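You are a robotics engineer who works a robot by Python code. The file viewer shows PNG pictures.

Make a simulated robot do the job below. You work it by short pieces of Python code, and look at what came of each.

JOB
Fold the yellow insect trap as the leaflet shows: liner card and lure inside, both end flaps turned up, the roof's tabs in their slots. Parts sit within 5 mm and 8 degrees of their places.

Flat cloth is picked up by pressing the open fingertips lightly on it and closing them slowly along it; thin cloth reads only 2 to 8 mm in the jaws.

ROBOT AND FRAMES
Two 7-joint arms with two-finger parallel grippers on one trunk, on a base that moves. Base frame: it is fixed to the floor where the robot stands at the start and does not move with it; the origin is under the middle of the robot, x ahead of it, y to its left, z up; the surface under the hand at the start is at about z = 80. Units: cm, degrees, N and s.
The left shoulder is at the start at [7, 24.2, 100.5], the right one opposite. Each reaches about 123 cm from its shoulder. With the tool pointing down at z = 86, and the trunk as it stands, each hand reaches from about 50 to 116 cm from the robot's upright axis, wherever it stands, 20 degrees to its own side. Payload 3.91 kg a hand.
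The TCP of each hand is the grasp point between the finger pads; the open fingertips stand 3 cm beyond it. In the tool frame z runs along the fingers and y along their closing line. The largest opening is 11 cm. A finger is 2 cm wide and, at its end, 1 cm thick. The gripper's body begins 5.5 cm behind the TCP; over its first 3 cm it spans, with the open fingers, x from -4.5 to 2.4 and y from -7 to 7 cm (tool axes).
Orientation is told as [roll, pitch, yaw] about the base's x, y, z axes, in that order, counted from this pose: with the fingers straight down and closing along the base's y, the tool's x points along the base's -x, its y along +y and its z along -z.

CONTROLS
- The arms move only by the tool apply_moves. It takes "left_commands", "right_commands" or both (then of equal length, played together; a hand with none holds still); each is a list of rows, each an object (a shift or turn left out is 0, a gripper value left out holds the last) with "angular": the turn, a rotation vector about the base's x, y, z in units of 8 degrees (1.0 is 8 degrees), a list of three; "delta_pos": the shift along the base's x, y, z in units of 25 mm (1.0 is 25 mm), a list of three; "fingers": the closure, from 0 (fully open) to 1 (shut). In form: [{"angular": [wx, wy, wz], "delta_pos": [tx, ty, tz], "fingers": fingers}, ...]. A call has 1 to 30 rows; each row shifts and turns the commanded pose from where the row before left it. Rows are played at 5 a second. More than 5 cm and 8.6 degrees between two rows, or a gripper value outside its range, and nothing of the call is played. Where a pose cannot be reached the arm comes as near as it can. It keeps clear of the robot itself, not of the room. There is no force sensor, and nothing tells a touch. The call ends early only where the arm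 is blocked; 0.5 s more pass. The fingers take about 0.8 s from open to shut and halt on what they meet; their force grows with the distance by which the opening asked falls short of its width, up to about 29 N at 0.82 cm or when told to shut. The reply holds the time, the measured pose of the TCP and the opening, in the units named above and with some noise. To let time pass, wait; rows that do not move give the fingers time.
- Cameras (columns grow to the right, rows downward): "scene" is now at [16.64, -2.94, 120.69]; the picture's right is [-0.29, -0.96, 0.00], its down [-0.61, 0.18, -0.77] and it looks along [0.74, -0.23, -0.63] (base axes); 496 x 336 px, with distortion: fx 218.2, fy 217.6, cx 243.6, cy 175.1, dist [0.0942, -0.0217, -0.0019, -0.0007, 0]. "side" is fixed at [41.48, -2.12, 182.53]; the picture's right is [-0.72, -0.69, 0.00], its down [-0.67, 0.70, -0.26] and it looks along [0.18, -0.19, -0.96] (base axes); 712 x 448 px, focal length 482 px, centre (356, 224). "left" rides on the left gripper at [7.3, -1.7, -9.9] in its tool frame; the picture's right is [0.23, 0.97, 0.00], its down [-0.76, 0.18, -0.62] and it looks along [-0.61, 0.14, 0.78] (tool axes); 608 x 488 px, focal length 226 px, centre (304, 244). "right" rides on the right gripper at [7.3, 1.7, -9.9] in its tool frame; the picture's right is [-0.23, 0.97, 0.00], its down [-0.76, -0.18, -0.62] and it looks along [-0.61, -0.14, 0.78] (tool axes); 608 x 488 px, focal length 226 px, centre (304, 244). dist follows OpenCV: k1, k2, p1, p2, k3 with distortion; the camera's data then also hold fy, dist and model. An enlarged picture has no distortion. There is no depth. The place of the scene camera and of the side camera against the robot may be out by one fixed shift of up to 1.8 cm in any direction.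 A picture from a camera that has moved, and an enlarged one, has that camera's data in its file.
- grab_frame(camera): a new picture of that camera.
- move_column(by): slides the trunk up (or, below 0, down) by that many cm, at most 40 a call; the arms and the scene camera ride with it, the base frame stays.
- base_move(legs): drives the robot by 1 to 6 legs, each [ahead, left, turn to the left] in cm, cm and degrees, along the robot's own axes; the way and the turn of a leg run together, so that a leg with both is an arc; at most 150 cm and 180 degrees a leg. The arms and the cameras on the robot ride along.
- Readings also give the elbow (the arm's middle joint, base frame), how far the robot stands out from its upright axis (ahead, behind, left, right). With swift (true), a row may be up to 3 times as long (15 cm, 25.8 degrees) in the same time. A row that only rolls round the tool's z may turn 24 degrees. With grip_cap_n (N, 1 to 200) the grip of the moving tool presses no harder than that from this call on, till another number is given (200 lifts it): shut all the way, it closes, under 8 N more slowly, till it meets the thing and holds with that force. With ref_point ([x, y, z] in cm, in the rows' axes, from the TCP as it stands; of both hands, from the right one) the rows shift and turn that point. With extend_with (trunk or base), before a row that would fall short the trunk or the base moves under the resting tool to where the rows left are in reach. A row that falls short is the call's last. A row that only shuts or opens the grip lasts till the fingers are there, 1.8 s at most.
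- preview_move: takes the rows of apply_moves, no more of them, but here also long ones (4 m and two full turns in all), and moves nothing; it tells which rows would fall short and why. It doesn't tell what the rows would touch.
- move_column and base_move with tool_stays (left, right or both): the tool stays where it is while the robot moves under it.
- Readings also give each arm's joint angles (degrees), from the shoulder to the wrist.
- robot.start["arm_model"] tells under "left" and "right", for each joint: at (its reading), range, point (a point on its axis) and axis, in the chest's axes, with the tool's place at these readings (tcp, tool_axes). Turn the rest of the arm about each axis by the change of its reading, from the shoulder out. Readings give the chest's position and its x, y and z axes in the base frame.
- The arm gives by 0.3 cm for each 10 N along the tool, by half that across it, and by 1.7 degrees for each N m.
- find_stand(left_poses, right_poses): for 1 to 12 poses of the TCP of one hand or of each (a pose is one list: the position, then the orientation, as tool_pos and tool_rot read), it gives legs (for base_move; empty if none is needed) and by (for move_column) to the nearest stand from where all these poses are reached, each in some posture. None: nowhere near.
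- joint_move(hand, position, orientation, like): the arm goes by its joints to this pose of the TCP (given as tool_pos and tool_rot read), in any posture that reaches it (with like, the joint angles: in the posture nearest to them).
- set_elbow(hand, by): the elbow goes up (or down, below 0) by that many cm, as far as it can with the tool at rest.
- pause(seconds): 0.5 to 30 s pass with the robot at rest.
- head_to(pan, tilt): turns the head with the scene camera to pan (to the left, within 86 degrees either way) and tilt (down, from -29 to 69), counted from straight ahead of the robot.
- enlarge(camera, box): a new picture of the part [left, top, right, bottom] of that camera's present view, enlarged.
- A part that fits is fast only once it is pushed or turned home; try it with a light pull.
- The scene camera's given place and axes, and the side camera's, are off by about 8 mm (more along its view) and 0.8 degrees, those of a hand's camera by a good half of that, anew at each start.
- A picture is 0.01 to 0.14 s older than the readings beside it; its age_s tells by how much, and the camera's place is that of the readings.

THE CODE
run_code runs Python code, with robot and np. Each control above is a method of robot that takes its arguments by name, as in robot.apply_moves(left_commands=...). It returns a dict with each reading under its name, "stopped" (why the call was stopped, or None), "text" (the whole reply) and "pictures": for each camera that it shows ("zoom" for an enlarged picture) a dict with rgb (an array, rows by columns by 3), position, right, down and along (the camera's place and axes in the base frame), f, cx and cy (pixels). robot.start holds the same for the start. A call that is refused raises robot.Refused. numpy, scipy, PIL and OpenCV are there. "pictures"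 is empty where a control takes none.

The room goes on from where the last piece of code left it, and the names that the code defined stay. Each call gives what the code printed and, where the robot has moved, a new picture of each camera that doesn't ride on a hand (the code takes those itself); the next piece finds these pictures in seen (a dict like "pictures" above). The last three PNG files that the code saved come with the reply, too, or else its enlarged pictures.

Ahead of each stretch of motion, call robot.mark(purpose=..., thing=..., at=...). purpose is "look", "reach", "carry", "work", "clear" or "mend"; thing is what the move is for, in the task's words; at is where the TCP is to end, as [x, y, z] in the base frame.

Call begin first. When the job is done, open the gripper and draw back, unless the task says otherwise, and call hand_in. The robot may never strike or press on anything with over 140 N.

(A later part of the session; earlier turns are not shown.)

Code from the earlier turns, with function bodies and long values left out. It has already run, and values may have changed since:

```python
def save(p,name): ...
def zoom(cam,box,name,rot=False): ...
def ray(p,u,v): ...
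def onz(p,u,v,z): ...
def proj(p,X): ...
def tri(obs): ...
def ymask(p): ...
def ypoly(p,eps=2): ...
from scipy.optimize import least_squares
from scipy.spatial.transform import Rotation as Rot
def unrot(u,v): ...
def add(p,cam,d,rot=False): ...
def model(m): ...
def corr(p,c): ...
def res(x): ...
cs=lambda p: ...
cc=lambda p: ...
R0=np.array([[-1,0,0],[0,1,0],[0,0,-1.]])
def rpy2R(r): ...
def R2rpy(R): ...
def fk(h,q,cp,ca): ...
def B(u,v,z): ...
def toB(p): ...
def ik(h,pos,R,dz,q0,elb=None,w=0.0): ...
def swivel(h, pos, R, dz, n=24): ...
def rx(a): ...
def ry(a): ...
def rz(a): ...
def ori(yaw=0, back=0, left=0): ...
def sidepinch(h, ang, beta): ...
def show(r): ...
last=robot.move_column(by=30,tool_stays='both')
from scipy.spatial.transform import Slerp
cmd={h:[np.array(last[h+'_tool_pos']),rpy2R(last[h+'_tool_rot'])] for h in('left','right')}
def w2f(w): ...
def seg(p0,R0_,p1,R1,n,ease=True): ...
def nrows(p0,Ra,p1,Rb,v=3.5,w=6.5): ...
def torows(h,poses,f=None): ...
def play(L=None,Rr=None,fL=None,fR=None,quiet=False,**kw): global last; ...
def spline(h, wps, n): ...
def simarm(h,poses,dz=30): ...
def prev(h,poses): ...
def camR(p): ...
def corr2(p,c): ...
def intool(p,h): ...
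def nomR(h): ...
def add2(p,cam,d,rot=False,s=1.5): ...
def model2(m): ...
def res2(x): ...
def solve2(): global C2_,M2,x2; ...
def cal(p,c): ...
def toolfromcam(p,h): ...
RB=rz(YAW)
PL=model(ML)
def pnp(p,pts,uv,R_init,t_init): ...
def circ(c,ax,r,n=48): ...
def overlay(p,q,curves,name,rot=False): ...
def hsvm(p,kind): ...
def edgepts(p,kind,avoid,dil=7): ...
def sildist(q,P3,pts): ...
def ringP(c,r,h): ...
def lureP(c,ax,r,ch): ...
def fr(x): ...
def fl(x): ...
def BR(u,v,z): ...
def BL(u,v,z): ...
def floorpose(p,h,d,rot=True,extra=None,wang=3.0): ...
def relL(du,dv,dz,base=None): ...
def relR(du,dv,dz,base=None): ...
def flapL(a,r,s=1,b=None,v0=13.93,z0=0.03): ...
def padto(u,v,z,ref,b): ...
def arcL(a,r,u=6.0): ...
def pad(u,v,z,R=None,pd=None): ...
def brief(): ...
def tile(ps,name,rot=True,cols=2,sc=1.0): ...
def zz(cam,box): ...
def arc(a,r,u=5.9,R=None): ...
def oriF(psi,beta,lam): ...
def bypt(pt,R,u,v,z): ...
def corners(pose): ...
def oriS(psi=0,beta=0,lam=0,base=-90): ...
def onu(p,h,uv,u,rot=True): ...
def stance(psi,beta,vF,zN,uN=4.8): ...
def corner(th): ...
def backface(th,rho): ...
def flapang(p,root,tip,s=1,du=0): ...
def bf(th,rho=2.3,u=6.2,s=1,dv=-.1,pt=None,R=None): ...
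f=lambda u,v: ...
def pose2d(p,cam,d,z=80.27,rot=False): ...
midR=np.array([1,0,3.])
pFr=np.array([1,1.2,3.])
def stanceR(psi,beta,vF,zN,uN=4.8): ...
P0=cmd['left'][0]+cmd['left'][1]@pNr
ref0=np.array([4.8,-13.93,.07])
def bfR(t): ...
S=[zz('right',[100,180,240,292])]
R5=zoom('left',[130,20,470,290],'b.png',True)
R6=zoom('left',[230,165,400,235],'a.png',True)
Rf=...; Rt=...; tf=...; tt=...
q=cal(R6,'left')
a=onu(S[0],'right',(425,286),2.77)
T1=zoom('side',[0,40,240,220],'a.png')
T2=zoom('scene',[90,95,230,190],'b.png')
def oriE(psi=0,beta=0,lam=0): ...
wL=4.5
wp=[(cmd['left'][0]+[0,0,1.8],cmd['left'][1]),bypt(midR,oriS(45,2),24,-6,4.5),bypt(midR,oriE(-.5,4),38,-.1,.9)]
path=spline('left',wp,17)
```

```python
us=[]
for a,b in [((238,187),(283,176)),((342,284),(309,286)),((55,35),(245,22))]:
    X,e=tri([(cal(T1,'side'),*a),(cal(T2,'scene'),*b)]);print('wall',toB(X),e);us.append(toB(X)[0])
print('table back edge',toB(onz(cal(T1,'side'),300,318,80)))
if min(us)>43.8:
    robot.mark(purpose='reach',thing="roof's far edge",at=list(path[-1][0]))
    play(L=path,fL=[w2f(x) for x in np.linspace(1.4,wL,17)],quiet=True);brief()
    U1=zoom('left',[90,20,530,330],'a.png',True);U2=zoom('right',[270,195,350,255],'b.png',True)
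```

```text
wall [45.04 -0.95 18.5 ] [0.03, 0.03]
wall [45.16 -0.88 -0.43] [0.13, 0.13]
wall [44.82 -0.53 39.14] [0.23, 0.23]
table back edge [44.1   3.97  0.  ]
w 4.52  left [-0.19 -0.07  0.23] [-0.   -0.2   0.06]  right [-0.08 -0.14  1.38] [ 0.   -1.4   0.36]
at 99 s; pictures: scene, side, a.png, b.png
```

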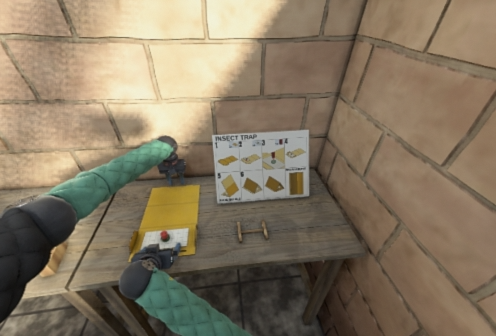

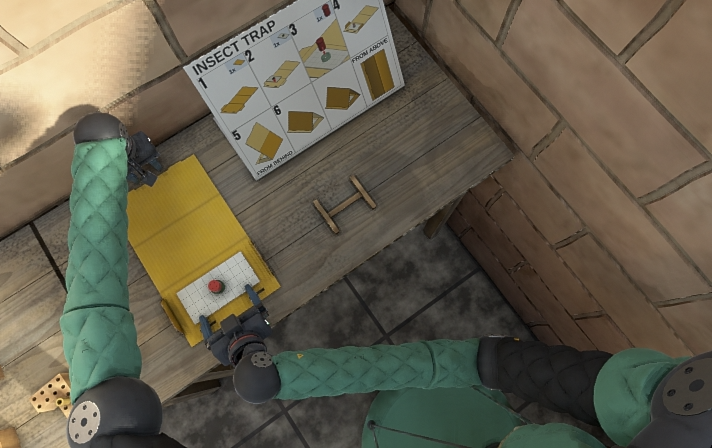

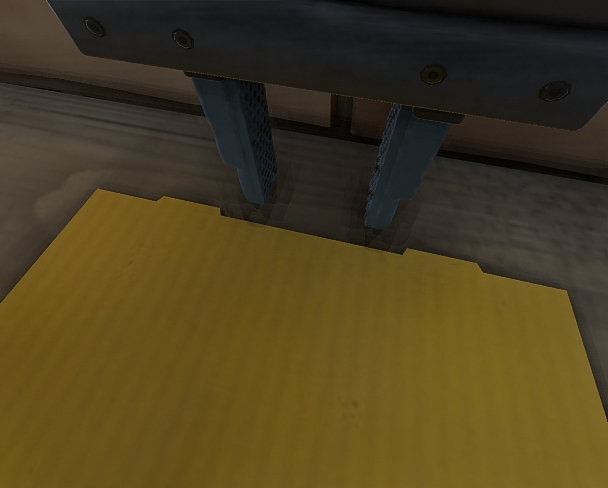

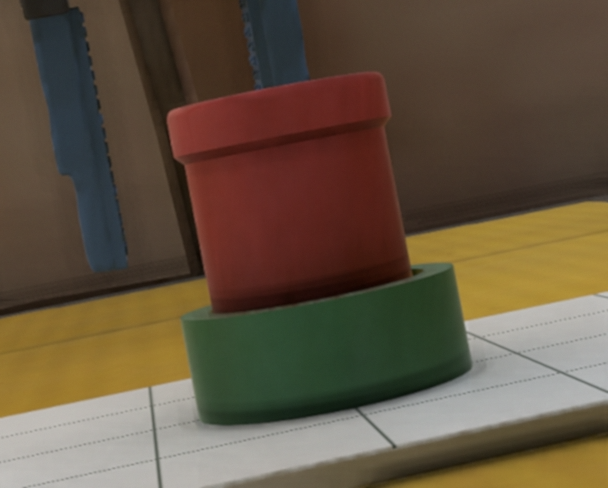

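```python
tt,Rt,Rf,tf=floorpose(U1,'left',{'FL':(97,188),'FR':(566,290),'tLlr':(157,202),'tLlt':(165,196),'tLrt':(220,208),'tLrr':(220,216),'tRlr':(402,255),'tRlt':(407,248),'tRrt':(477,263),'tRrr':(483,272)},wang=30)
UE=PL['FL'][0];pLf=np.array([1,2.75,3.]);pRf=np.array([1,-2.75,3.])
print(UE,'mid',tt+Rt@midR,'L',tt+Rt@pLf,'R',tt+Rt@pRf)
print('reading',toB(np.array(last['left_tool_pos'])+rpy2R(last['left_tool_rot'])@midR))
print('right cam finger',onu(U2,'right',(110,272),38),'edge',onu(U2,'right',(110,298),37.2))
```

```text
floor at [-0.03 -0.23  0.22] rot [ 0.   0.  -0.2] rms 0.52
37.21134210703133 mid [37.86 -0.07  1.  ] L [37.87  2.68  1.  ] R [37.86 -2.82  1.  ]
reading [37.73 -0.53  0.91]
right cam finger [38.    2.42  0.9 ] edge [37.2   2.54  0.23]
at 99 s; pictures: none, as the robot has not moved
```

```python
P0=cmd['left'][0]+cmd['left'][1]@midR;ref0=np.array([37.86,-.07,.97])
RE=oriE(-.3,4)
robot.mark(purpose='work',thing='roof panels (lift by the far edge)',at=list(B(20,0,20)))
play(L=[bypt(midR,RE,u,0,z) for u,z in((37.7,.5),(37.55,.05),(37.35,-.12),(37.1,-.16),(36.88,-.18))],quiet=True);brief()
S=[zz('right',[310,210,360,250]),zz('left',[230,160,400,296])]
play(L=[bypt(midR,RE,u,0,z) for u,z in((36.86,.05),(36.85,.35),(36.83,.7),(36.8,1.1))],quiet=True);brief()
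S+=[zz('right',[310,210,360,250]),zz('left',[230,160,400,296])];tile(S,'a.png',sc=.8)
```

```text
w 4.51  left [ 0.19 -0.24  0.51] [ 0.1  -0.7  -0.03]  right [-0.13 -0.13  1.37] [ 0.   -1.4   0.26]  
w 4.51  left [ 0.19 -0.24  0.34] [ 0.1  -0.9   0.07]  right [-0.16 -0.14  1.38] [ 0.   -1.4   0.36]
at 102 s; pictures: scene, side, a.png
```

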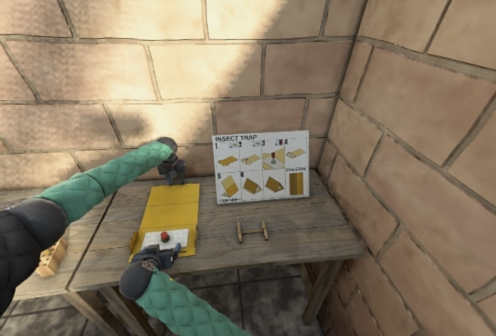

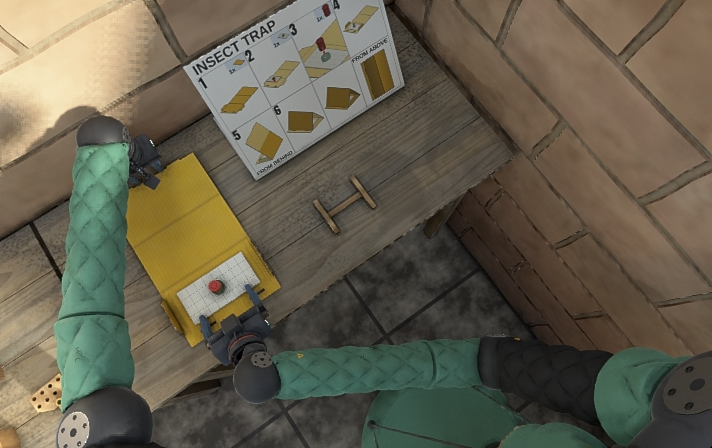

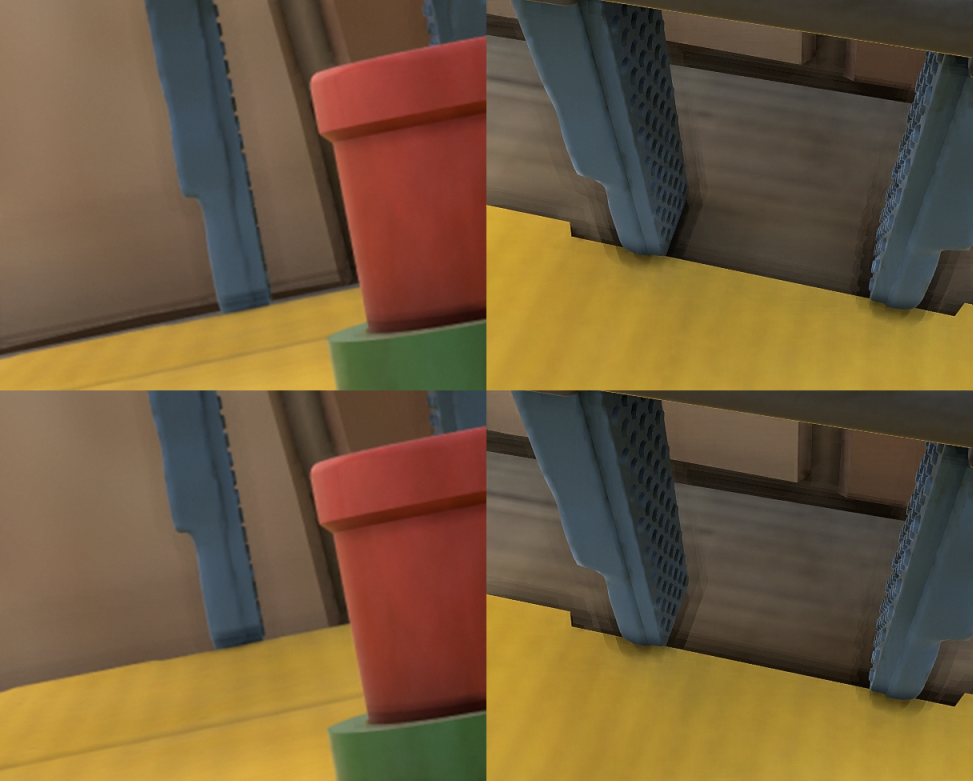

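```python
pRi=np.array([1,-2.25,3.]);pLi=np.array([1,2.75,3.])
def at(pose,pt): return ref0+RB.T@(pose[0]+pose[1]@pt-P0)
path=[bypt(pRi,oriE(ps,4,lm),u,-2.25,z) for ps,lm,u,z in((-2.8,0,36.79,1.2),(-3,3.5,36.78,1.3),(-3,7,36.77,1.4),(-3,10,36.76,1.45),(-1.5,10,36.74,1.45),(-.2,10,36.73,1.45))]
cL=at(path[-1],pLi);print(cL)
path+=[bypt(pLi,oriE(ps,4,10),u,cL[1],cL[2]) for ps,u in((1.2,36.68),(2.5,36.66))]
play(L=path,quiet=True);brief()
S=[zz('right',[310,210,360,250]),zz('left',[230,160,400,296])];tile(S,'a.png')
```

```text
[36.75  2.67  0.58]
w 4.52  left [ 0.16 -0.19  0.32] [-0.14 -0.77 -0.35]  right [-0.17 -0.13  1.38] [ 0.   -1.4   0.26]
at 104 s; pictures: scene, side, a.png
```

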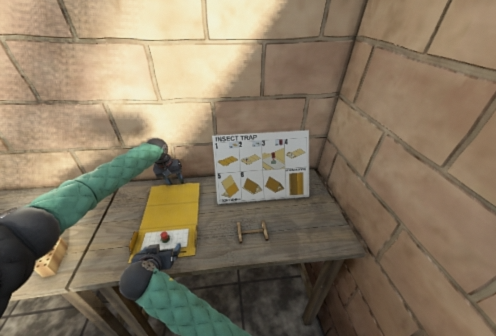

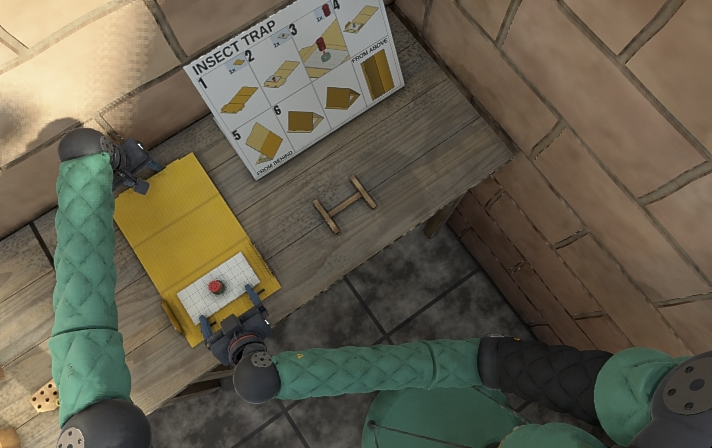

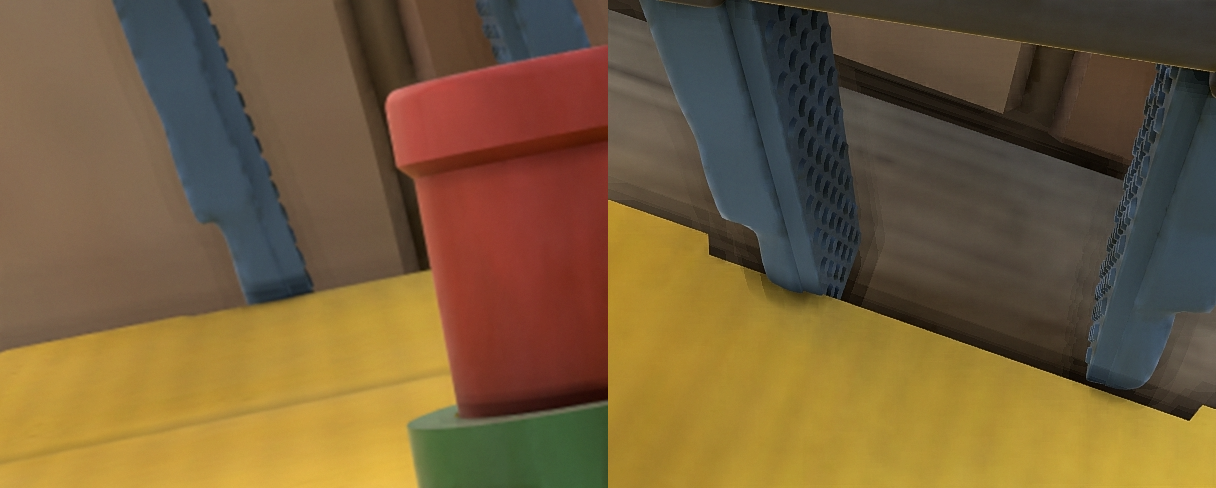

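```python
L1,L2,F_=M2['L1'],M2['L2'],M2['F']
def dirv(a): return np.array([np.cos(np.radians(a)),np.sin(np.radians(a))])
def ridge(p1): return np.array([F_,.15])+L1*dirv(p1)
def roofback(p1,p2,r): return ridge(p1)+r*dirv(p1+p2)+.15*dirv(p1+p2-90)
def strokept(p1,p2,d_,off=0):
    a=p1+p2
    if a<90: c=roofback(p1,p2,L2);return c[0]-off,c[1]-d_
    c=roofback(p1,p2,L2-d_);return c[0]-off,c[1]
path=[]
for p1,p2,d_,off,ps,b,lm in((.3,10,.9,.4,2.5,4,9),(2.5,11.5,.95,.3,2.5,3,7),(6,13.5,1,.22,2.5,2,4),(11,17,1.05,.15,2,1,1.5),(17,21.5,1.1,.1,1,0,0),(23,26,1.2,.1,0,-1,0),(29,31,1.3,.1,-.3,-2,0),(34,35,1.4,.1,-.3,-3,0)):
    u,z=strokept(p1,p2,d_,off);path.append(bypt(pLi,oriE(ps,b,lm),u,cL[1],z))
play(L=path,quiet=True);brief()
S=[zz('right',[200,150,440,342]),zz('left',[150,100,460,348])];tile(S,'a.png')
```

```text
w 4.53  left [-0.31 -0.    0.33] [-0.   -0.5   0.06]  right [-0.18 -0.1   1.37] [ 0.   -1.4   0.26]
at 106 s; pictures: scene, side, a.png
```

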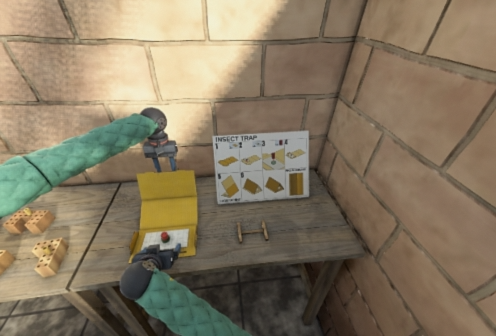

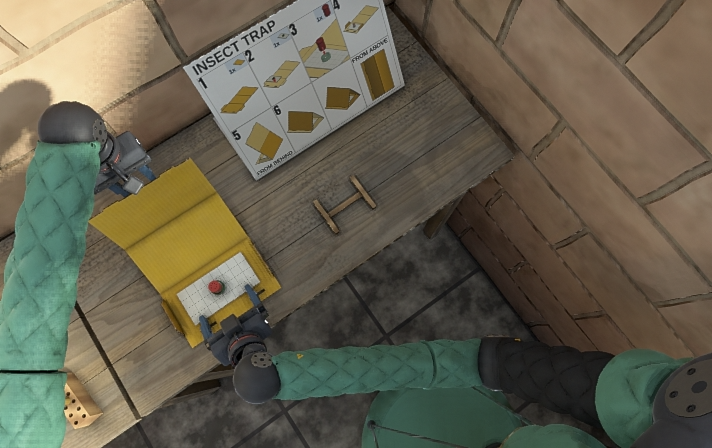

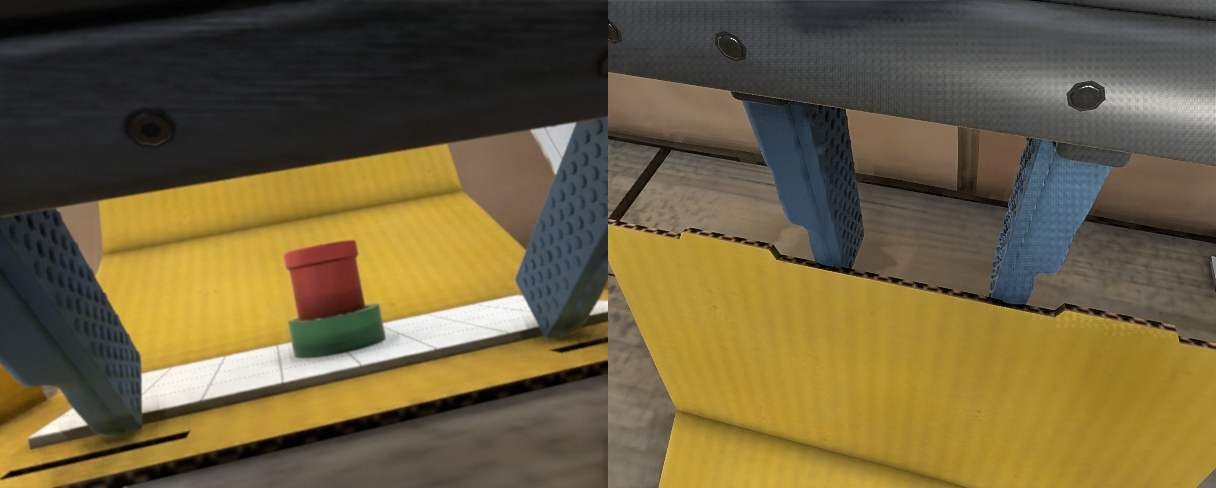

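```python
path=[]
for p1,p2,d_,b in((39,38,1.55,-4),(45,41,1.7,-5),(51,43,1.8,-6),(58,45,1.9,-7),(65,46,2,-8),(72,47,2,-9),(79,47,2,-10),(85,47,2,-10),(89,47,2,-10)):
    u,z=strokept(p1,p2,d_);path.append(bypt(pLi,oriE(-.3,b,0),u,cL[1],z));print(p1,round(u,1),round(z,1))
t=prev('left',path);print(t)
if t.startswith('every'):
    play(L=path,quiet=True);brief()
    V1=zoom('side',[100,190,300,360],'a.png');V2=zoom('scene',[105,150,225,270],'b.png')
```

```text
39 25.7 17.4
45 23.1 18.5
51 20.6 19.3
58 17.9 19.8
65 15.4 20.1
72 12.8 20.1
79 10.4 19.8
85 8.3 19.4
89 7.0 19.0
every row is in reach
w 4.53  left [-0.02 -0.22  0.48] [-0.   -0.1   0.16]  right [-0.18 -0.1   1.37] [ 0.   -1.4   0.26]
at 108 s; pictures: scene, side, a.png, b.png
```

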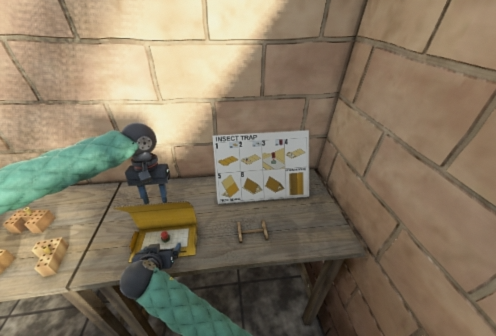

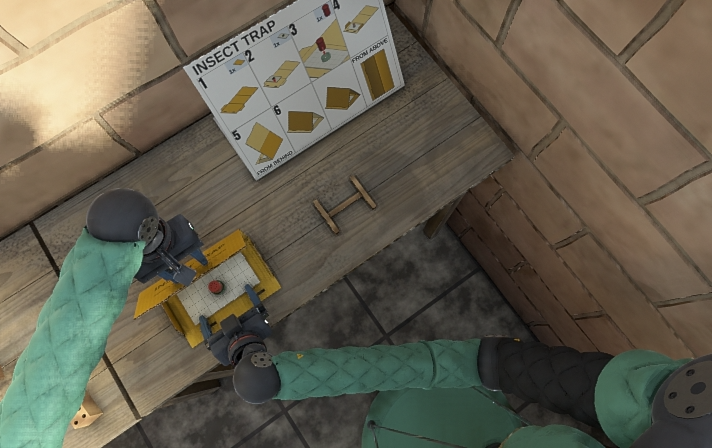

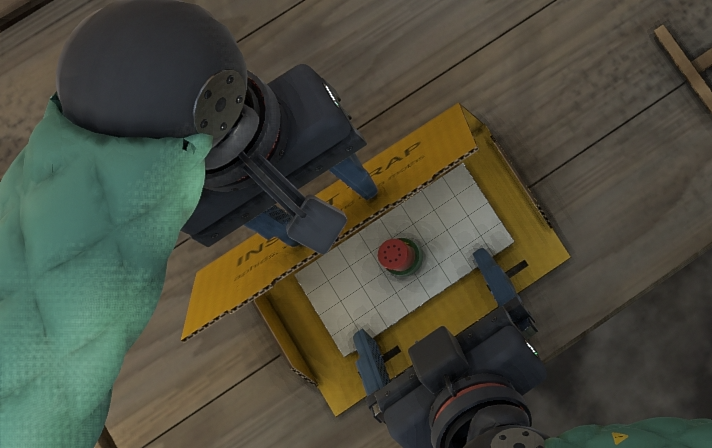

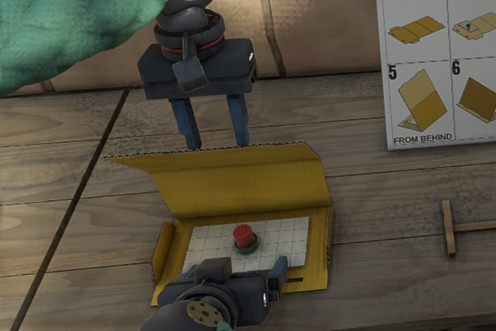

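```python
def shape(x):
    # x: du,dv,yaw,phi1,phi2 ; names -> points in the base frame
    du,dv,yw,p1,p2=x[:5];P={}
    for s,S_ in((1,'L'),(-1,'R')):
        for k in('N'+S_,S_+'nr',S_+'fr','c1'+S_): P[k]=PL[k]+[0,0,.3]
        for k in PL:
            if k.startswith('s'+S_): P[k]=PL[k]+[0,0,.3]
        r=ridge(p1);P['ridge'+S_]=np.array([r[0],s*11,r[1]])
        a=r+.17*dirv(p1+p2/2-90);P['ridgeOut'+S_]=np.array([a[0],s*11,a[1]])
        a=roofback(p1,p2,L2);P['tipOut'+S_]=np.array([a[0],s*11,a[1]])
        a=r+L2*dirv(p1+p2);P['tip'+S_]=np.array([a[0],s*11,a[1]])
    return {k:B(*(rz(yw)@v+[du,dv,0])) for k,v in P.items()}
def fitshape(ob,x0):
    def f(x):
        P=shape(x);return np.r_[np.concatenate([(proj(cal(p,c),P[k])[0]-(unrot(*uv) if rot else uv))/(p['f']/np.linalg.norm(P[k]-p['position']))/.08 for p,c,rot,d in ob for k,uv in d.items()]),(x[:3]-x0[:3])/np.array([1,1,2])]
    s=least_squares(f,np.array(x0,float));print('du,dv,yaw,phi1,phi2',s.x,'rms',round(float(np.sqrt(np.mean(s.fun**2))),2));return s.x
X=fitshape([(V1,'side',False,dict(NL=(335,414),NR=(570,257),ridgeOutR=(459,103),tipR=(478,150),tipL=(182,340),ridgeOutL=(196,274))),(V2,'scene',False,dict(tipL=(105,158),tipR=(302,142),ridgeR=(318,157),NR=(327,289),NL=(150,304)))],np.array([0,-.3,-.4,89,47]))
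path=[]
for p1,p2,d_,b in((82,44,2,-10),(73,39,2,-10),(64,34,2,-9),(56,30,2,-8),(48,26,2,-7),(41,23,2,-6),(35,20,2,-5),(30,17,2,-4)):
    u,z=strokept(p1,p2,d_);path.append(bypt(pLi,oriE(-.3,b,0),u,cL[1],z));print(p1,round(u,1),round(z,1))
play(L=path,quiet=True);brief()
V3=zoom('side',[60,140,300,360],'a.png');V4=zoom('scene',[105,140,225,270],'b.png');V5=zoom('left',[100,100,510,400],'c.png',True)
```

```text
du,dv,yaw,phi1,phi2 [-0.14 -0.24 -0.5  98.4  26.04] rms 1.61
82 9.7 19.9
73 13.7 20.6
64 17.7 20.5
56 21.3 19.7
48 25.0 18.2
41 27.9 16.4
35 30.2 14.5
30 32.0 12.5
w 4.53  left [-0.2   0.15  0.33] [-0.    0.    0.36]  right [-0.17 -0.1   1.37] [ 0.   -1.4   0.36]
at 110 s; pictures: scene, side, a.png, b.png, c.png
```

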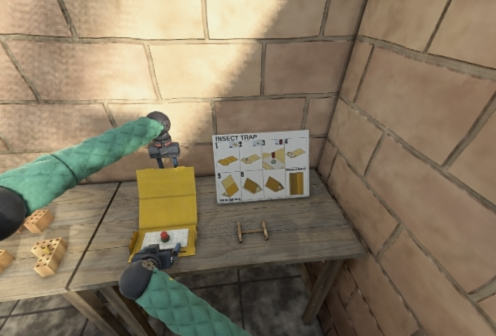

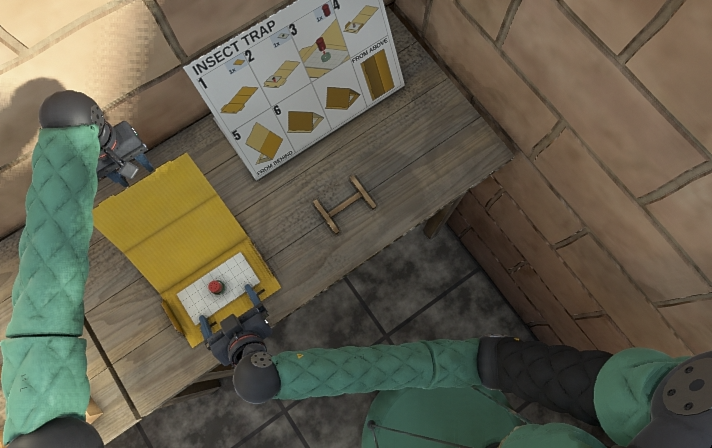

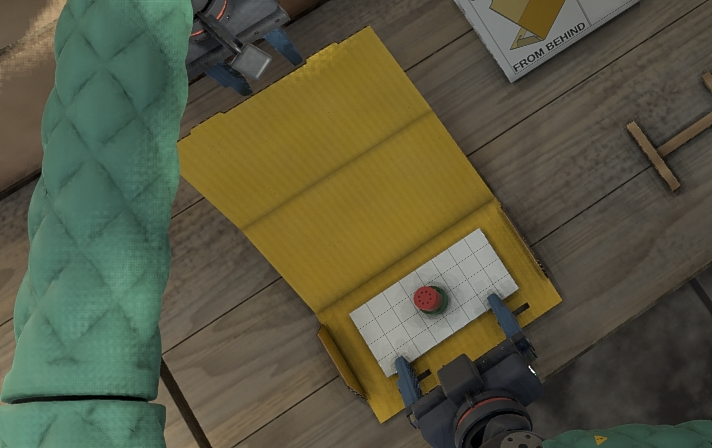

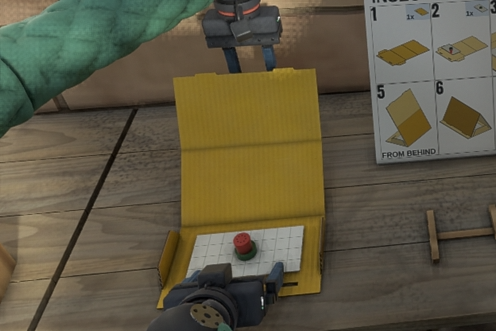

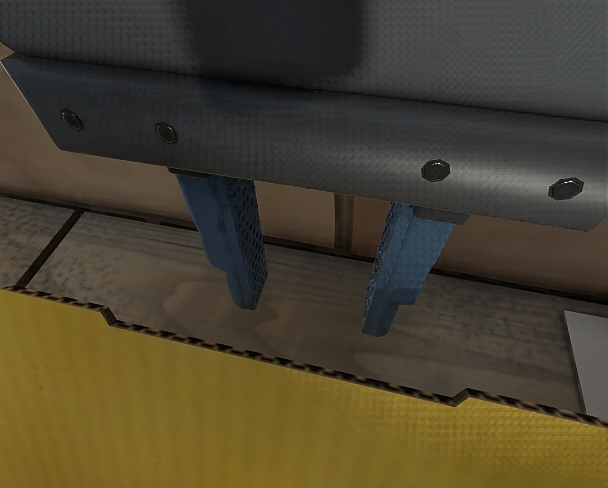

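```python
X=fitshape([(V3,'side',False,dict(NL=(381,422),NR=(562,299),ridgeR=(432,110),ridgeL=(244,232),tipR=(370,25),tipL=(177,145))),(V4,'scene',False,dict(tipL=(174,77),tipR=(314,68),ridgeR=(322,140),ridgeL=(181,148),NR=(320,292)))],np.array([0,-.3,-.4,42,15]))
def pinch(ang,r,beta,over=2.6,nrm=0.0,oang=None):
    # pose of the left TCP for a pinch on the wall's left edge; over = fingertip depth along the finger past the edge
    oang=ang if oang is None else oang
    Rb=rz(X[2]);R=RB@Rb@RB.T@sidepinch('left',oang,beta)
    a=np.array([F_,.15])+r*dirv(ang)+nrm*dirv(ang-90)
    e=B(*(Rb@np.array([a[0],11,a[1]])+[X[0],X[1],0]))
    return (e+R[:,2]*(over-3),R)
def bodypts(pose,w=4):
    p,R=pose;pts={'housing':[(x,y,z) for x in(-2.4,2.4) for y in(-5.4,5.4) for z in(-5.5,-9)],'bump':[(-4.5,y,z) for y in(-2,2) for z in(-5.5,-11)],'cam':[(x,y,z) for x in(5.5,9.5) for y in(-3.5,.2) for z in(-8.5,-13)],'fingers':[(x,y,3) for x in(-1,1) for y in(-w/2-1,w/2+1)],'wrist':[(0,0,-19)]}
    return {k:np.array([toB(p+R@np.array(c)) for c in v]) for k,v in pts.items()}
for ang in (42,80,115,128):
    bp=bodypts(pinch(ang,8.8,20));print(ang,{k:(v.min(0).round(1).tolist(),v.max(0).round(1).tolist()) for k,v in bp.items()})
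```

```text
du,dv,yaw,phi1,phi2 [-0.31 -0.4  -0.75 43.51 12.72] rms 5.24
42 {'housing': ([16.2, 15.0, 1.9], [27.7, 20.0, 13.7]), 'bump': ([17.1, 17.4, 3.1], [21.2, 22.6, 7.3]), 'cam': ([26.0, 15.3, 8.9], [32.4, 20.9, 15.2]), 'fingers': ([16.5, 7.5, 2.6], [21.9, 8.3, 8.3]), 'wrist': ([25.1, 28.5, 10.5], [25.1, 28.5, 10.5])}
80 {'housing': ([9.7, 15.0, 7.6], [21.3, 20.1, 15.1]), 'bump': ([12.7, 17.5, 6.3], [17.0, 22.7, 8.8]), 'cam': ([16.2, 15.4, 16.3], [20.8, 21.1, 22.2]), 'fingers': ([11.6, 7.6, 6.5], [17.9, 8.3, 9.4]), 'wrist': ([16.3, 28.6, 15.4], [16.3, 28.6, 15.4])}
115 {'housing': ([2.6, 15.1, 5.6], [14.8, 20.2, 15.4]), 'bump': ([8.2, 17.5, 5.3], [12.5, 22.7, 8.7]), 'cam': ([3.9, 15.6, 15.5], [9.5, 21.2, 21.8]), 'fingers': ([6.9, 7.6, 5.2], [13.1, 8.4, 9.4]), 'wrist': ([7.1, 28.7, 14.1], [7.1, 28.7, 14.1])}
128 {'housing': ([0.5, 15.2, 3.6], [12.5, 20.2, 14.7]), 'bump': ([6.8, 17.5, 4.1], [11.0, 22.8, 8.1]), 'cam': ([-0.4, 15.7, 13.4], [5.8, 21.3, 19.9]), 'fingers': ([5.6, 7.7, 3.8], [11.4, 8.4, 9.0]), 'wrist': ([4.1, 28.8, 12.3], [4.1, 28.8, 12.3])}
at 110 s; pictures: none, as the robot has not moved
```

```python
oS=(V3,'side',False,dict(NL=(381,422),NR=(562,299),ridgeR=(432,110),ridgeL=(244,232),tipR=(370,25),tipL=(177,145)));oC=(V4,'scene',False,dict(tipL=(174,77),tipR=(314,68),ridgeR=(322,140),ridgeL=(181,148),NR=(320,292)))
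P=shape(X)
for p,c,rot,d in(oS,oC):
    for k,uv in d.items(): print(c,k,proj(cal(p,c),P[k])[0]-uv)
Xs=fitshape([oS],np.array([0,-.3,-.4,42,15]));Xc=fitshape([oC],np.array([0,-.3,-.4,42,15]))
tt_,Rt_=toolfromcam(V5,'left');q=cal(V5,'left')
for uv,v in(((110,323),4.27-.55),((453,406),-4.27-.55)):
    o,dv=ray(q,*unrot(*uv));o=toB(o);dv=RB.T@dv;print('left cam tab root',o+dv*(v-o[1])/dv[1])
print(ridge(Xs[3])+L2*dirv(Xs[3]+Xs[4]))
```

```text
side NL [0.48 1.13]
side NR [2.53 1.73]
side ridgeR [ 3.72 -0.53]
side ridgeL [-1.44 -2.52]
side tipR [ 2.84 -1.96]
side tipL [-16.75   5.62]
scene tipL [ 0.89 -0.44]
scene tipR [3.62 0.18]
scene ridgeR [ 1.06 -0.26]
scene ridgeL [1.17 1.48]
scene NR [0.78 0.94]
du,dv,yaw,phi1,phi2 [-0.4  -0.17  0.7   8.01 41.73] rms 4.81
du,dv,yaw,phi1,phi2 [-0.14 -0.19 -0.46 41.45 15.37] rms 1.49
left cam tab root [28.37  3.72 18.18]
left cam tab root [28.54 -4.82 17.14]
[33.   10.66]
at 110 s; pictures: none, as the robot has not moved
```

```python
del oS[3]['tipL']
X=fitshape([oS,oC],np.array([0,-.3,-.4,42,15]))
offL=np.array([-.15,-.05,.3])
def offs(pose,o): return (pose[0]-RB@o,pose[1])
BET=25;RP=9.0
pre=offs(pinch(X[3],RP,BET,over=-1.5),offL)
Rm=Slerp([0,1],Rot.from_matrix(np.array([cmd['left'][1],pre[1]])))
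print('turn',np.degrees(Rot.from_matrix(pre[1]@cmd['left'][1].T).magnitude()),toB(cmd['left'][0]),toB(pre[0]))
wp=[(B(34,9,15.5),Rm(.12).as_matrix()),(B(31,18,14),Rm(.42).as_matrix()),(B(24.5,19,10.5),Rm(.85).as_matrix()),pre]
path=spline('left',wp,25)
def paneldist(pose,x,w=4.5):
    # least distance from sample points of the hand to the wall and roof panels, and lowest point
    p,R=pose;g=np.linspace
    pts=[(a,b,c) for a in(-2.4,2.4) for b in g(-5.6,5.6,7) for c in(-5.5,-9)]+[(-4.5,b,c) for b in(-2,2) for c in(-5.5,-11)]+[(a,b,c) for a in(5.5,9.5) for b in(-3.5,.2) for c in(-8.5,-13)]+[(a,b,c) for a in(-1,1) for b in(-w/2-1,-w/2,w/2,w/2+1) for c in(3,0,-3)]
    Q=np.array([toB(p+R@np.array(c)) for c in pts])-[x[0],x[1],0];dm=99
    for a0,dv,Ln in((np.array([F_,.15]),dirv(x[3]),L1),(ridge(x[3]),dirv(x[3]+x[4]),L2+.4)):
        s_=np.clip((Q[:,[0,2]]-a0)@dv,0,Ln);d2=np.linalg.norm(Q[:,[0,2]]-a0-np.outer(s_,dv),axis=1)
        dm=min(dm,np.hypot(d2,np.clip(abs(Q[:,1])-11,0,None)).min())
    return round(dm,1),round(Q[:,2].min(),1),round(Q[:,0].max(),1)
print([paneldist(p,X) for p in path]);print([toB(p[0]-19*p[1][:,2]).round(0).tolist() for p in path[::4]])
print(prev('left',path));simarm('left',path)
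rest=path+[offs(pinch(a,RP,BET),offL) for a in np.linspace(X[3],126,5)]
print(prev('left',rest))
```

```text
du,dv,yaw,phi1,phi2 [-0.23 -0.34 -0.4  43.71 13.41] rms 1.81
turn 130.36180458216546 [33.27 -0.47 15.18] [21.48 14.64  7.38]
[(np.float64(3.8), np.float64(12.2), np.float64(39.5)), (np.float64(4.1), np.float64(12.3), np.float64(40.2)), (np.float64(4.5), np.float64(12.3), np.float64(40.9)), (np.float64(4.7), np.float64(12.3), np.float64(41.4)), (np.float64(4.8), np.float64(12.3), np.float64(41.6)), (np.float64(5.2), np.float64(12.2), np.float64(41.7)), (np.float64(5.3), np.float64(12.0), np.float64(41.7)), (np.float64(5.6), np.float64(11.7), np.float64(41.6)), (np.float64(6.0), np.float64(11.4), np.float64(41.4)), (np.float64(6.3), np.float64(11.0), np.float64(41.1)), (np.float64(6.5), np.float64(10.6), np.float64(40.9)), (np.float64(6.6), np.float64(10.3), np.float64(40.7)), (np.float64(6.6), np.float64(9.9), np.float64(40.3)), (np.float64(6.6), np.float64(9.6), np.float64(39.7)), (np.float64(6.5), np.float64(9.2), np.float64(38.9)), (np.float64(6.4), np.float64(8.8), np.float64(38.1)), (np.float64(6.2), np.float64(8.4), np.float64(38.0)), (np.float64(6.1), np.float64(7.9), np.float64(37.9)), (np.float64(5.9), np.float64(7.4), np.float64(37.6)), (np.float64(5.7), np.float64(6.9), np.float64(37.2)), (np.float64(5.3), np.float64(6.4), np.float64(36.8)), (np.float64(4.6), np.float64(5.7), np.float64(36.2)), (np.float64(3.7), np.float64(4.9), np.float64(35.6)), (np.float64(2.8), np.float64(4.2), np.float64(35.0)), (np.float64(2.1), np.float64(3.4), np.float64(34.4))]
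[[36.0, 2.0, 34.0], [39.0, 12.0, 34.0], [41.0, 21.0, 31.0], [41.0, 27.0, 27.0], [38.0, 32.0, 22.0], [32.0, 34.0, 17.0], [27.0, 32.0, 13.0]]
left hand would fall short: row 11, 12, 13, 14 (row 11: the arm is stretched; short by 0.6 cm and 6.0 degrees; another posture of the arm reaches the last pose; with extend_with the robot looks for a place from which the rows are in reach)
2 [ 76.  13. -79.  45.  80. -95.  28.] err 0.0 elbB [-10.  21.  39.] wrB [37.  7. 34.]
5 [  77.   12.  -77.   34.   84. -102.   30.] err 0.0 elbB [-10.  20.  39.] wrB [39. 14. 33.]
8 [  77.    7.  -76.   16.   87. -109.   32.] err 0.0 elbB [-9. 15. 40.] wrB [41. 21. 31.]
11 [  77.    6.  -78.    8.   96. -114.   43.] err 1.46 elbB [-8. 14. 39.] wrB [39. 25. 28.]
14 [  79.    7. -137.    9.  164. -115.   57.] err 1.79 elbB [-9. 17. 38.] wrB [38. 29. 25.]
17 [  77.   12. -125.   14.  164. -115.   75.] err 0.91 elbB [-11.  20.  37.] wrB [35. 32. 21.]
20 [  76.   19. -114.   25.  164. -109.   93.] err 0.0 elbB [-13.  26.  36.] wrB [32. 34. 17.]
23 [  73.   26. -106.   40.  164.  -97.  107.] err 0.0 elbB [-17.  31.  35.] wrB [29. 32. 14.]
24 [  72.   27. -104.   43.  164.  -94.  110.] err 0.0 elbB [-18.  32.  35.] wrB [27. 32. 13.]
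left hand would fall short: row 11, 12, 13, 14, 15, 16, 17, 18, 19, 20, 21 (row 11: the arm is stretched; short by 0.6 cm and 6.0 degrees; another posture of the arm reaches the last pose; with extend_with the robot looks for a place from which the rows are in reach)
at 110 s; pictures: scene, side
```

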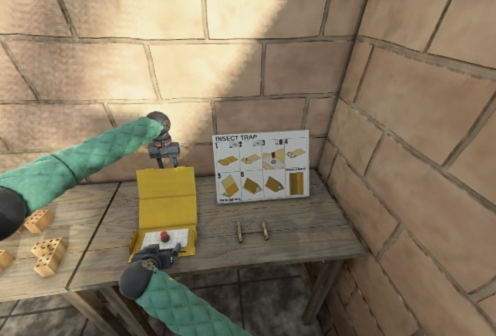

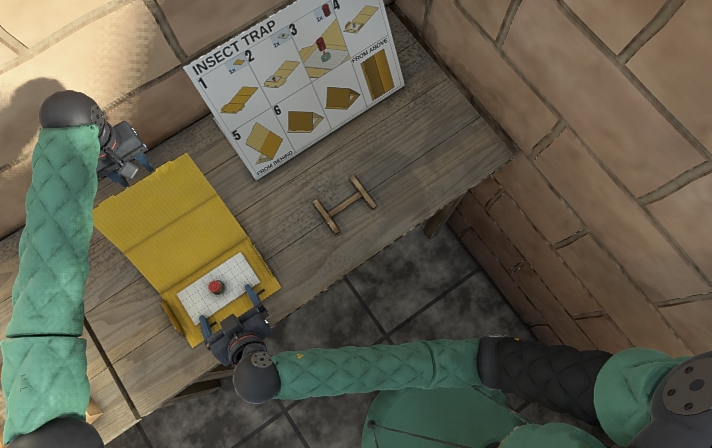

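```python
def oriP(al,lam,psi): return RB@rz(X[2])@ry(al)@rx(-lam)@rz(psi)@R0
print(np.degrees(Rot.from_matrix(oriP(90-X[3],90-BET,90)@pre[1].T).magnitude()))
wp=[(B(33.5,8,15.5),oriP(0,10,12)),(B(30,17.5,14.5),oriP(0,30,35)),(B(24,19.5,11.5),oriP(10,52,65)),(B(22,17.5,9),oriP(30,63,85)),pre]
path=spline('left',wp,29)
print([tuple(map(float,paneldist(p,X))) for p in path[::2]]);print([toB(p[0]-19*p[1][:,2]).round(0).tolist() for p in path[::4]])
rows=torows('left',path);print(max(np.linalg.norm(r['angular']) for r in rows)*8)
print(prev('left',path));simarm('left',path)
rest=path[1::2]+[path[-1]]+[offs(pinch(a,RP,BET),offL) for a in np.linspace(X[3],126,8)]
print(prev('left',rest))
```

```text
1.674267068533299e-14
[(3.4, 12.1, 38.9), (3.0, 12.1, 38.9), (3.1, 11.8, 38.3), (3.8, 11.2, 37.2), (4.8, 10.5, 35.8), (5.5, 9.9, 35.2), (5.5, 9.3, 34.1), (5.5, 8.7, 32.5), (5.5, 8.3, 31.2), (5.3, 8.1, 30.6), (4.8, 7.0, 30.4), (4.3, 6.0, 31.4), (3.7, 5.1, 32.6), (3.0, 4.2, 33.7), (2.1, 3.4, 34.4)]
[[35.0, 2.0, 34.0], [33.0, 14.0, 34.0], [31.0, 26.0, 32.0], [29.0, 31.0, 28.0], [26.0, 34.0, 23.0], [27.0, 35.0, 19.0], [27.0, 34.0, 16.0], [27.0, 32.0, 13.0]]
6.217004221018205
every row is in reach
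2 [ 74.  18. -76.  55.  80. -87.  32.] err 0.0 elbB [-13.  25.  37.] wrB [34.  8. 34.]
5 [ 71.  23. -71.  55.  85. -85.  36.] err 0.0 elbB [-16.  30.  35.] wrB [33. 17. 34.]
8 [ 68.  28. -66.  56.  93. -85.  43.] err 0.0 elbB [-19.  33.  33.] wrB [31. 25. 32.]
11 [ 65.  29. -62.  54. 101. -88.  53.] err 0.0 elbB [-20.  34.  32.] wrB [29. 30. 29.]
14 [ 62.  31. -59.  54. 109. -90.  65.] err 0.0 elbB [-22.  35.  29.] wrB [27. 33. 25.]
17 [ 59.  31. -58.  53. 115. -92.  79.] err 0.0 elbB [-23.  35.  28.] wrB [26. 35. 22.]
20 [ 59.  30. -59.  50. 120. -96.  93.] err 0.0 elbB [-23.  34.  27.] wrB [27. 35. 19.]
23 [ 58.  28. -59.  47. 125. -98. 105.] err 0.0 elbB [-23.  33.  26.] wrB [26. 34. 16.]
26 [  58.   26.  -60.   44.  128. -101.  116.] err 0.0 elbB [-22.  32.  26.] wrB [27. 33. 14.]
28 [  58.   25.  -61.   43.  130. -102.  122.] err 0.0 elbB [-21.  31.  25.] wrB [27. 32. 13.]
every row is in reach
at 110 s; pictures: scene, side
```

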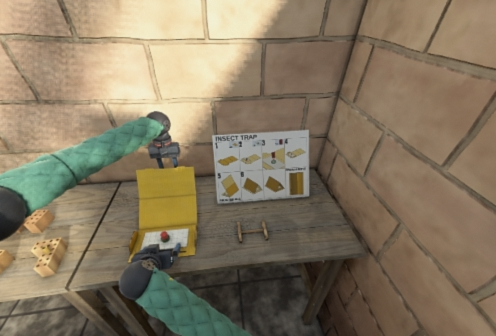

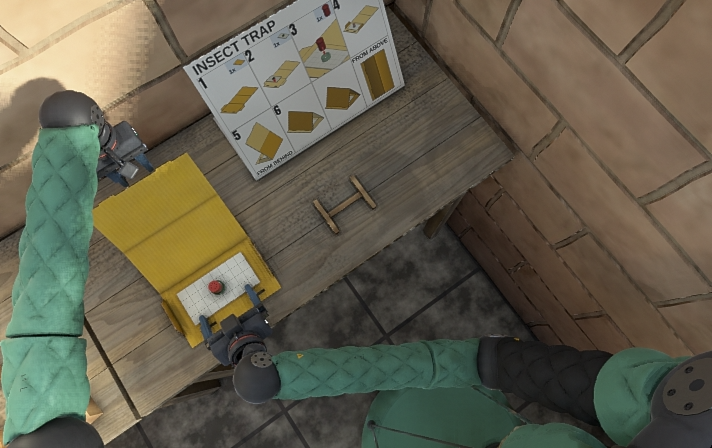

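```python
robot.mark(purpose='reach',thing="trap's wall (pinch its left edge)",at=list(pinch(X[3],RP,BET)[0]))
play(L=path,fL=[w2f(x) for x in np.linspace(4.5,3.4,29)],quiet=True);brief();show(last)
Y1=zoom('left',[100,40,510,340],'a.png',True);Y2=zoom('scene',[10,190,200,290],'b.png');Y3=zoom('side',[20,340,140,440],'c.png')
```

```text
w 3.81  left [0.05 0.03 0.36] [-0.13 -0.07 -0.08]  right [-0.18 -0.09  1.37] [ 0.   -1.4   0.26]  
left B [21.53 14.67  7.74] pos [89.24, 20.58, 87.74] rot [68.1, 38.9, 135.8] w 3.81 elbB [-22.  32.  25.] q [  57.   27.  -61.   47.  130. -101.  124.]
right B [1.07 0.09 2.9 ] pos [66.38, 10.16, 82.9] rot [0.0, -53.4, -10.7] w 10.04 elbB [-40. -40.  -3.] q [ 10.   0. -45. 107. -36. -81.  52.]
t 116.3 stopped None chest [0.88, 0.42, 130.47] base [-0.07, 0.01, 0.1]
at 116 s; pictures: scene, side, a.png, b.png, c.png
```

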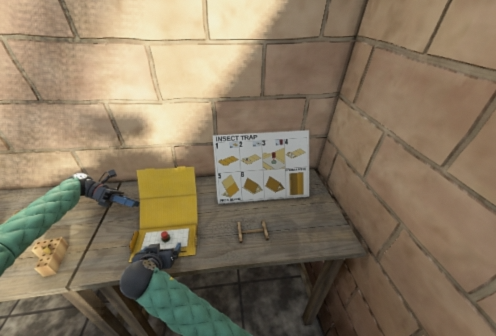

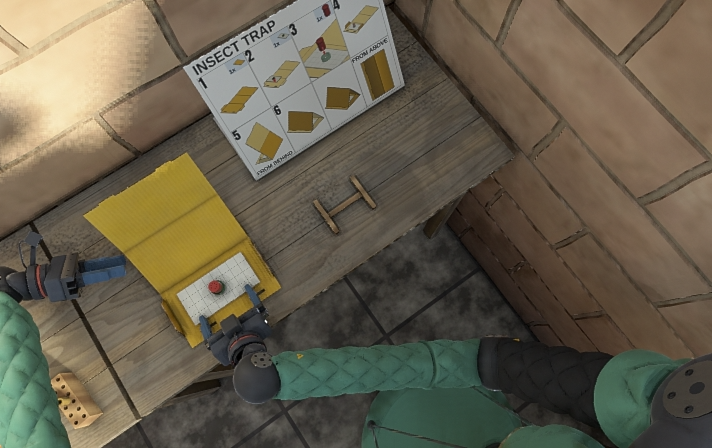

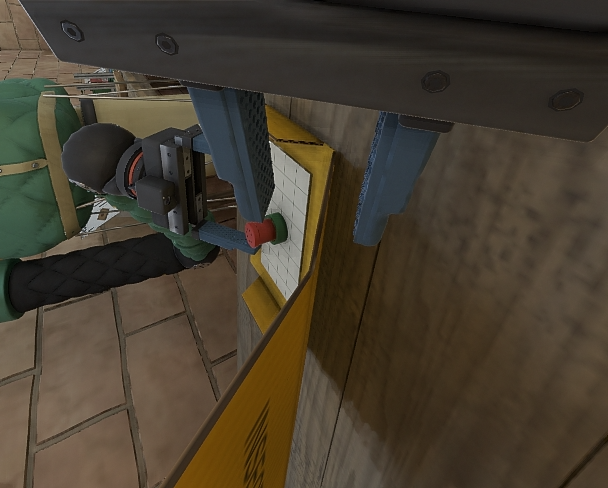

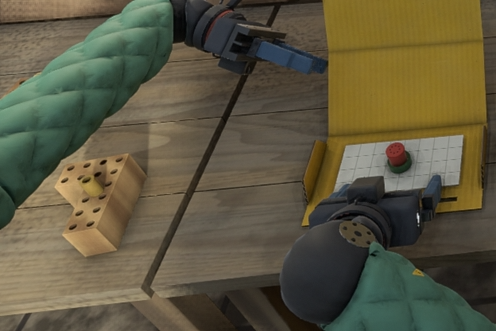

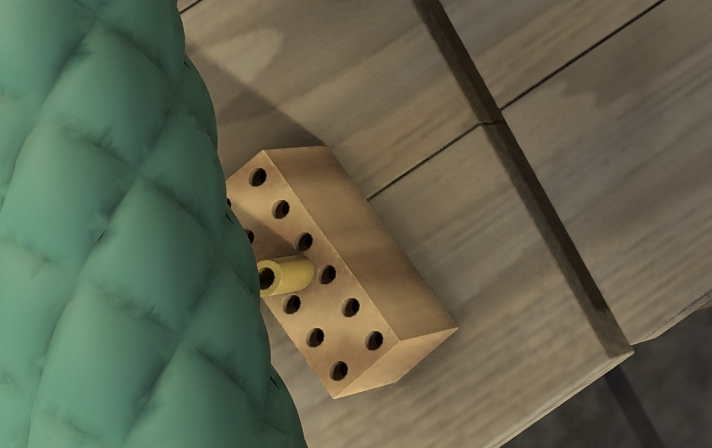

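```python
for a,b in(((264,149),(131,154)),((266,277),(86,181)),((401,341),(97,226))):
    Xp,e=tri([(cal(Y3,'side'),*a),(cal(Y2,'scene'),*b)]);print('block',toB(Xp),e)
P=shape(X);q=cal(Y1,'left')
for k in('ridgeL','c1L','ridgeR','tipL'): print(k,np.array(unrot(*proj(q,P[k])[0])))
for a in(90,115,128):
    p,R=pinch(a,RP,BET);qq,e,pts=ik('left',p,R,30,np.array(last['left_joint angles']));print(a,qq.round(0),'wrist',toB(pts[5]).round(1),'elbow',toB(pts[3]).round(0))
```

```text
block [ 9.86 33.18  4.57] [0.07, 0.07]
block [ 4.24 34.18  7.27] [0.08, 0.08]
block [-0.86 31.47  5.47] [0.05, 0.05]
ridgeL [295.69 272.21]
c1L [332.21 152.37]
ridgeR [270.34 505.15]
tipL [-143.17  906.02]
90 [ 43.  39. -51.  80. 120. -74.  96.] wrist [13.5 28.1 17.3] elbow [-35.  40.  20.]
115 [ 33.  42. -42.  89. 116. -64.  76.] wrist [ 6.3 28.2 15.7] elbow [-42.  41.  17.]
128 [ 26.  42. -36.  93. 114. -60.  64.] wrist [ 3.  28.2 13.7] elbow [-46.  40.  14.]
at 116 s; pictures: none, as the robot has not moved
```

```python
X[3]=41.5;offL=np.array([0,0,.35])
tgt=offs(pinch(X[3],RP,BET,over=2.9),offL)
play(L=seg(*cmd['left'],*tgt,4),fL=w2f(3.2),quiet=True);brief()
S=[zz('left',[200,130,430,314])]
play(L=[cmd['left']],fL=1.0,grip_cap_n=200,quiet=True);brief()
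S.append(zz('left',[200,130,430,314]));tile(S,'a.png')
```

```text
w 3.23  left [-0.18 -0.17  0.32] [-0.12 -0.03 -0.29]  right [-0.18 -0.09  1.37] [ 0.   -1.4   0.26]  
w 0.23  left [-0.04 -0.18  0.36] [ 0.    0.01 -0.13]  right [-0.18 -0.09  1.37] [ 0.   -1.4   0.26]
at 118 s; pictures: scene, side, a.png
```

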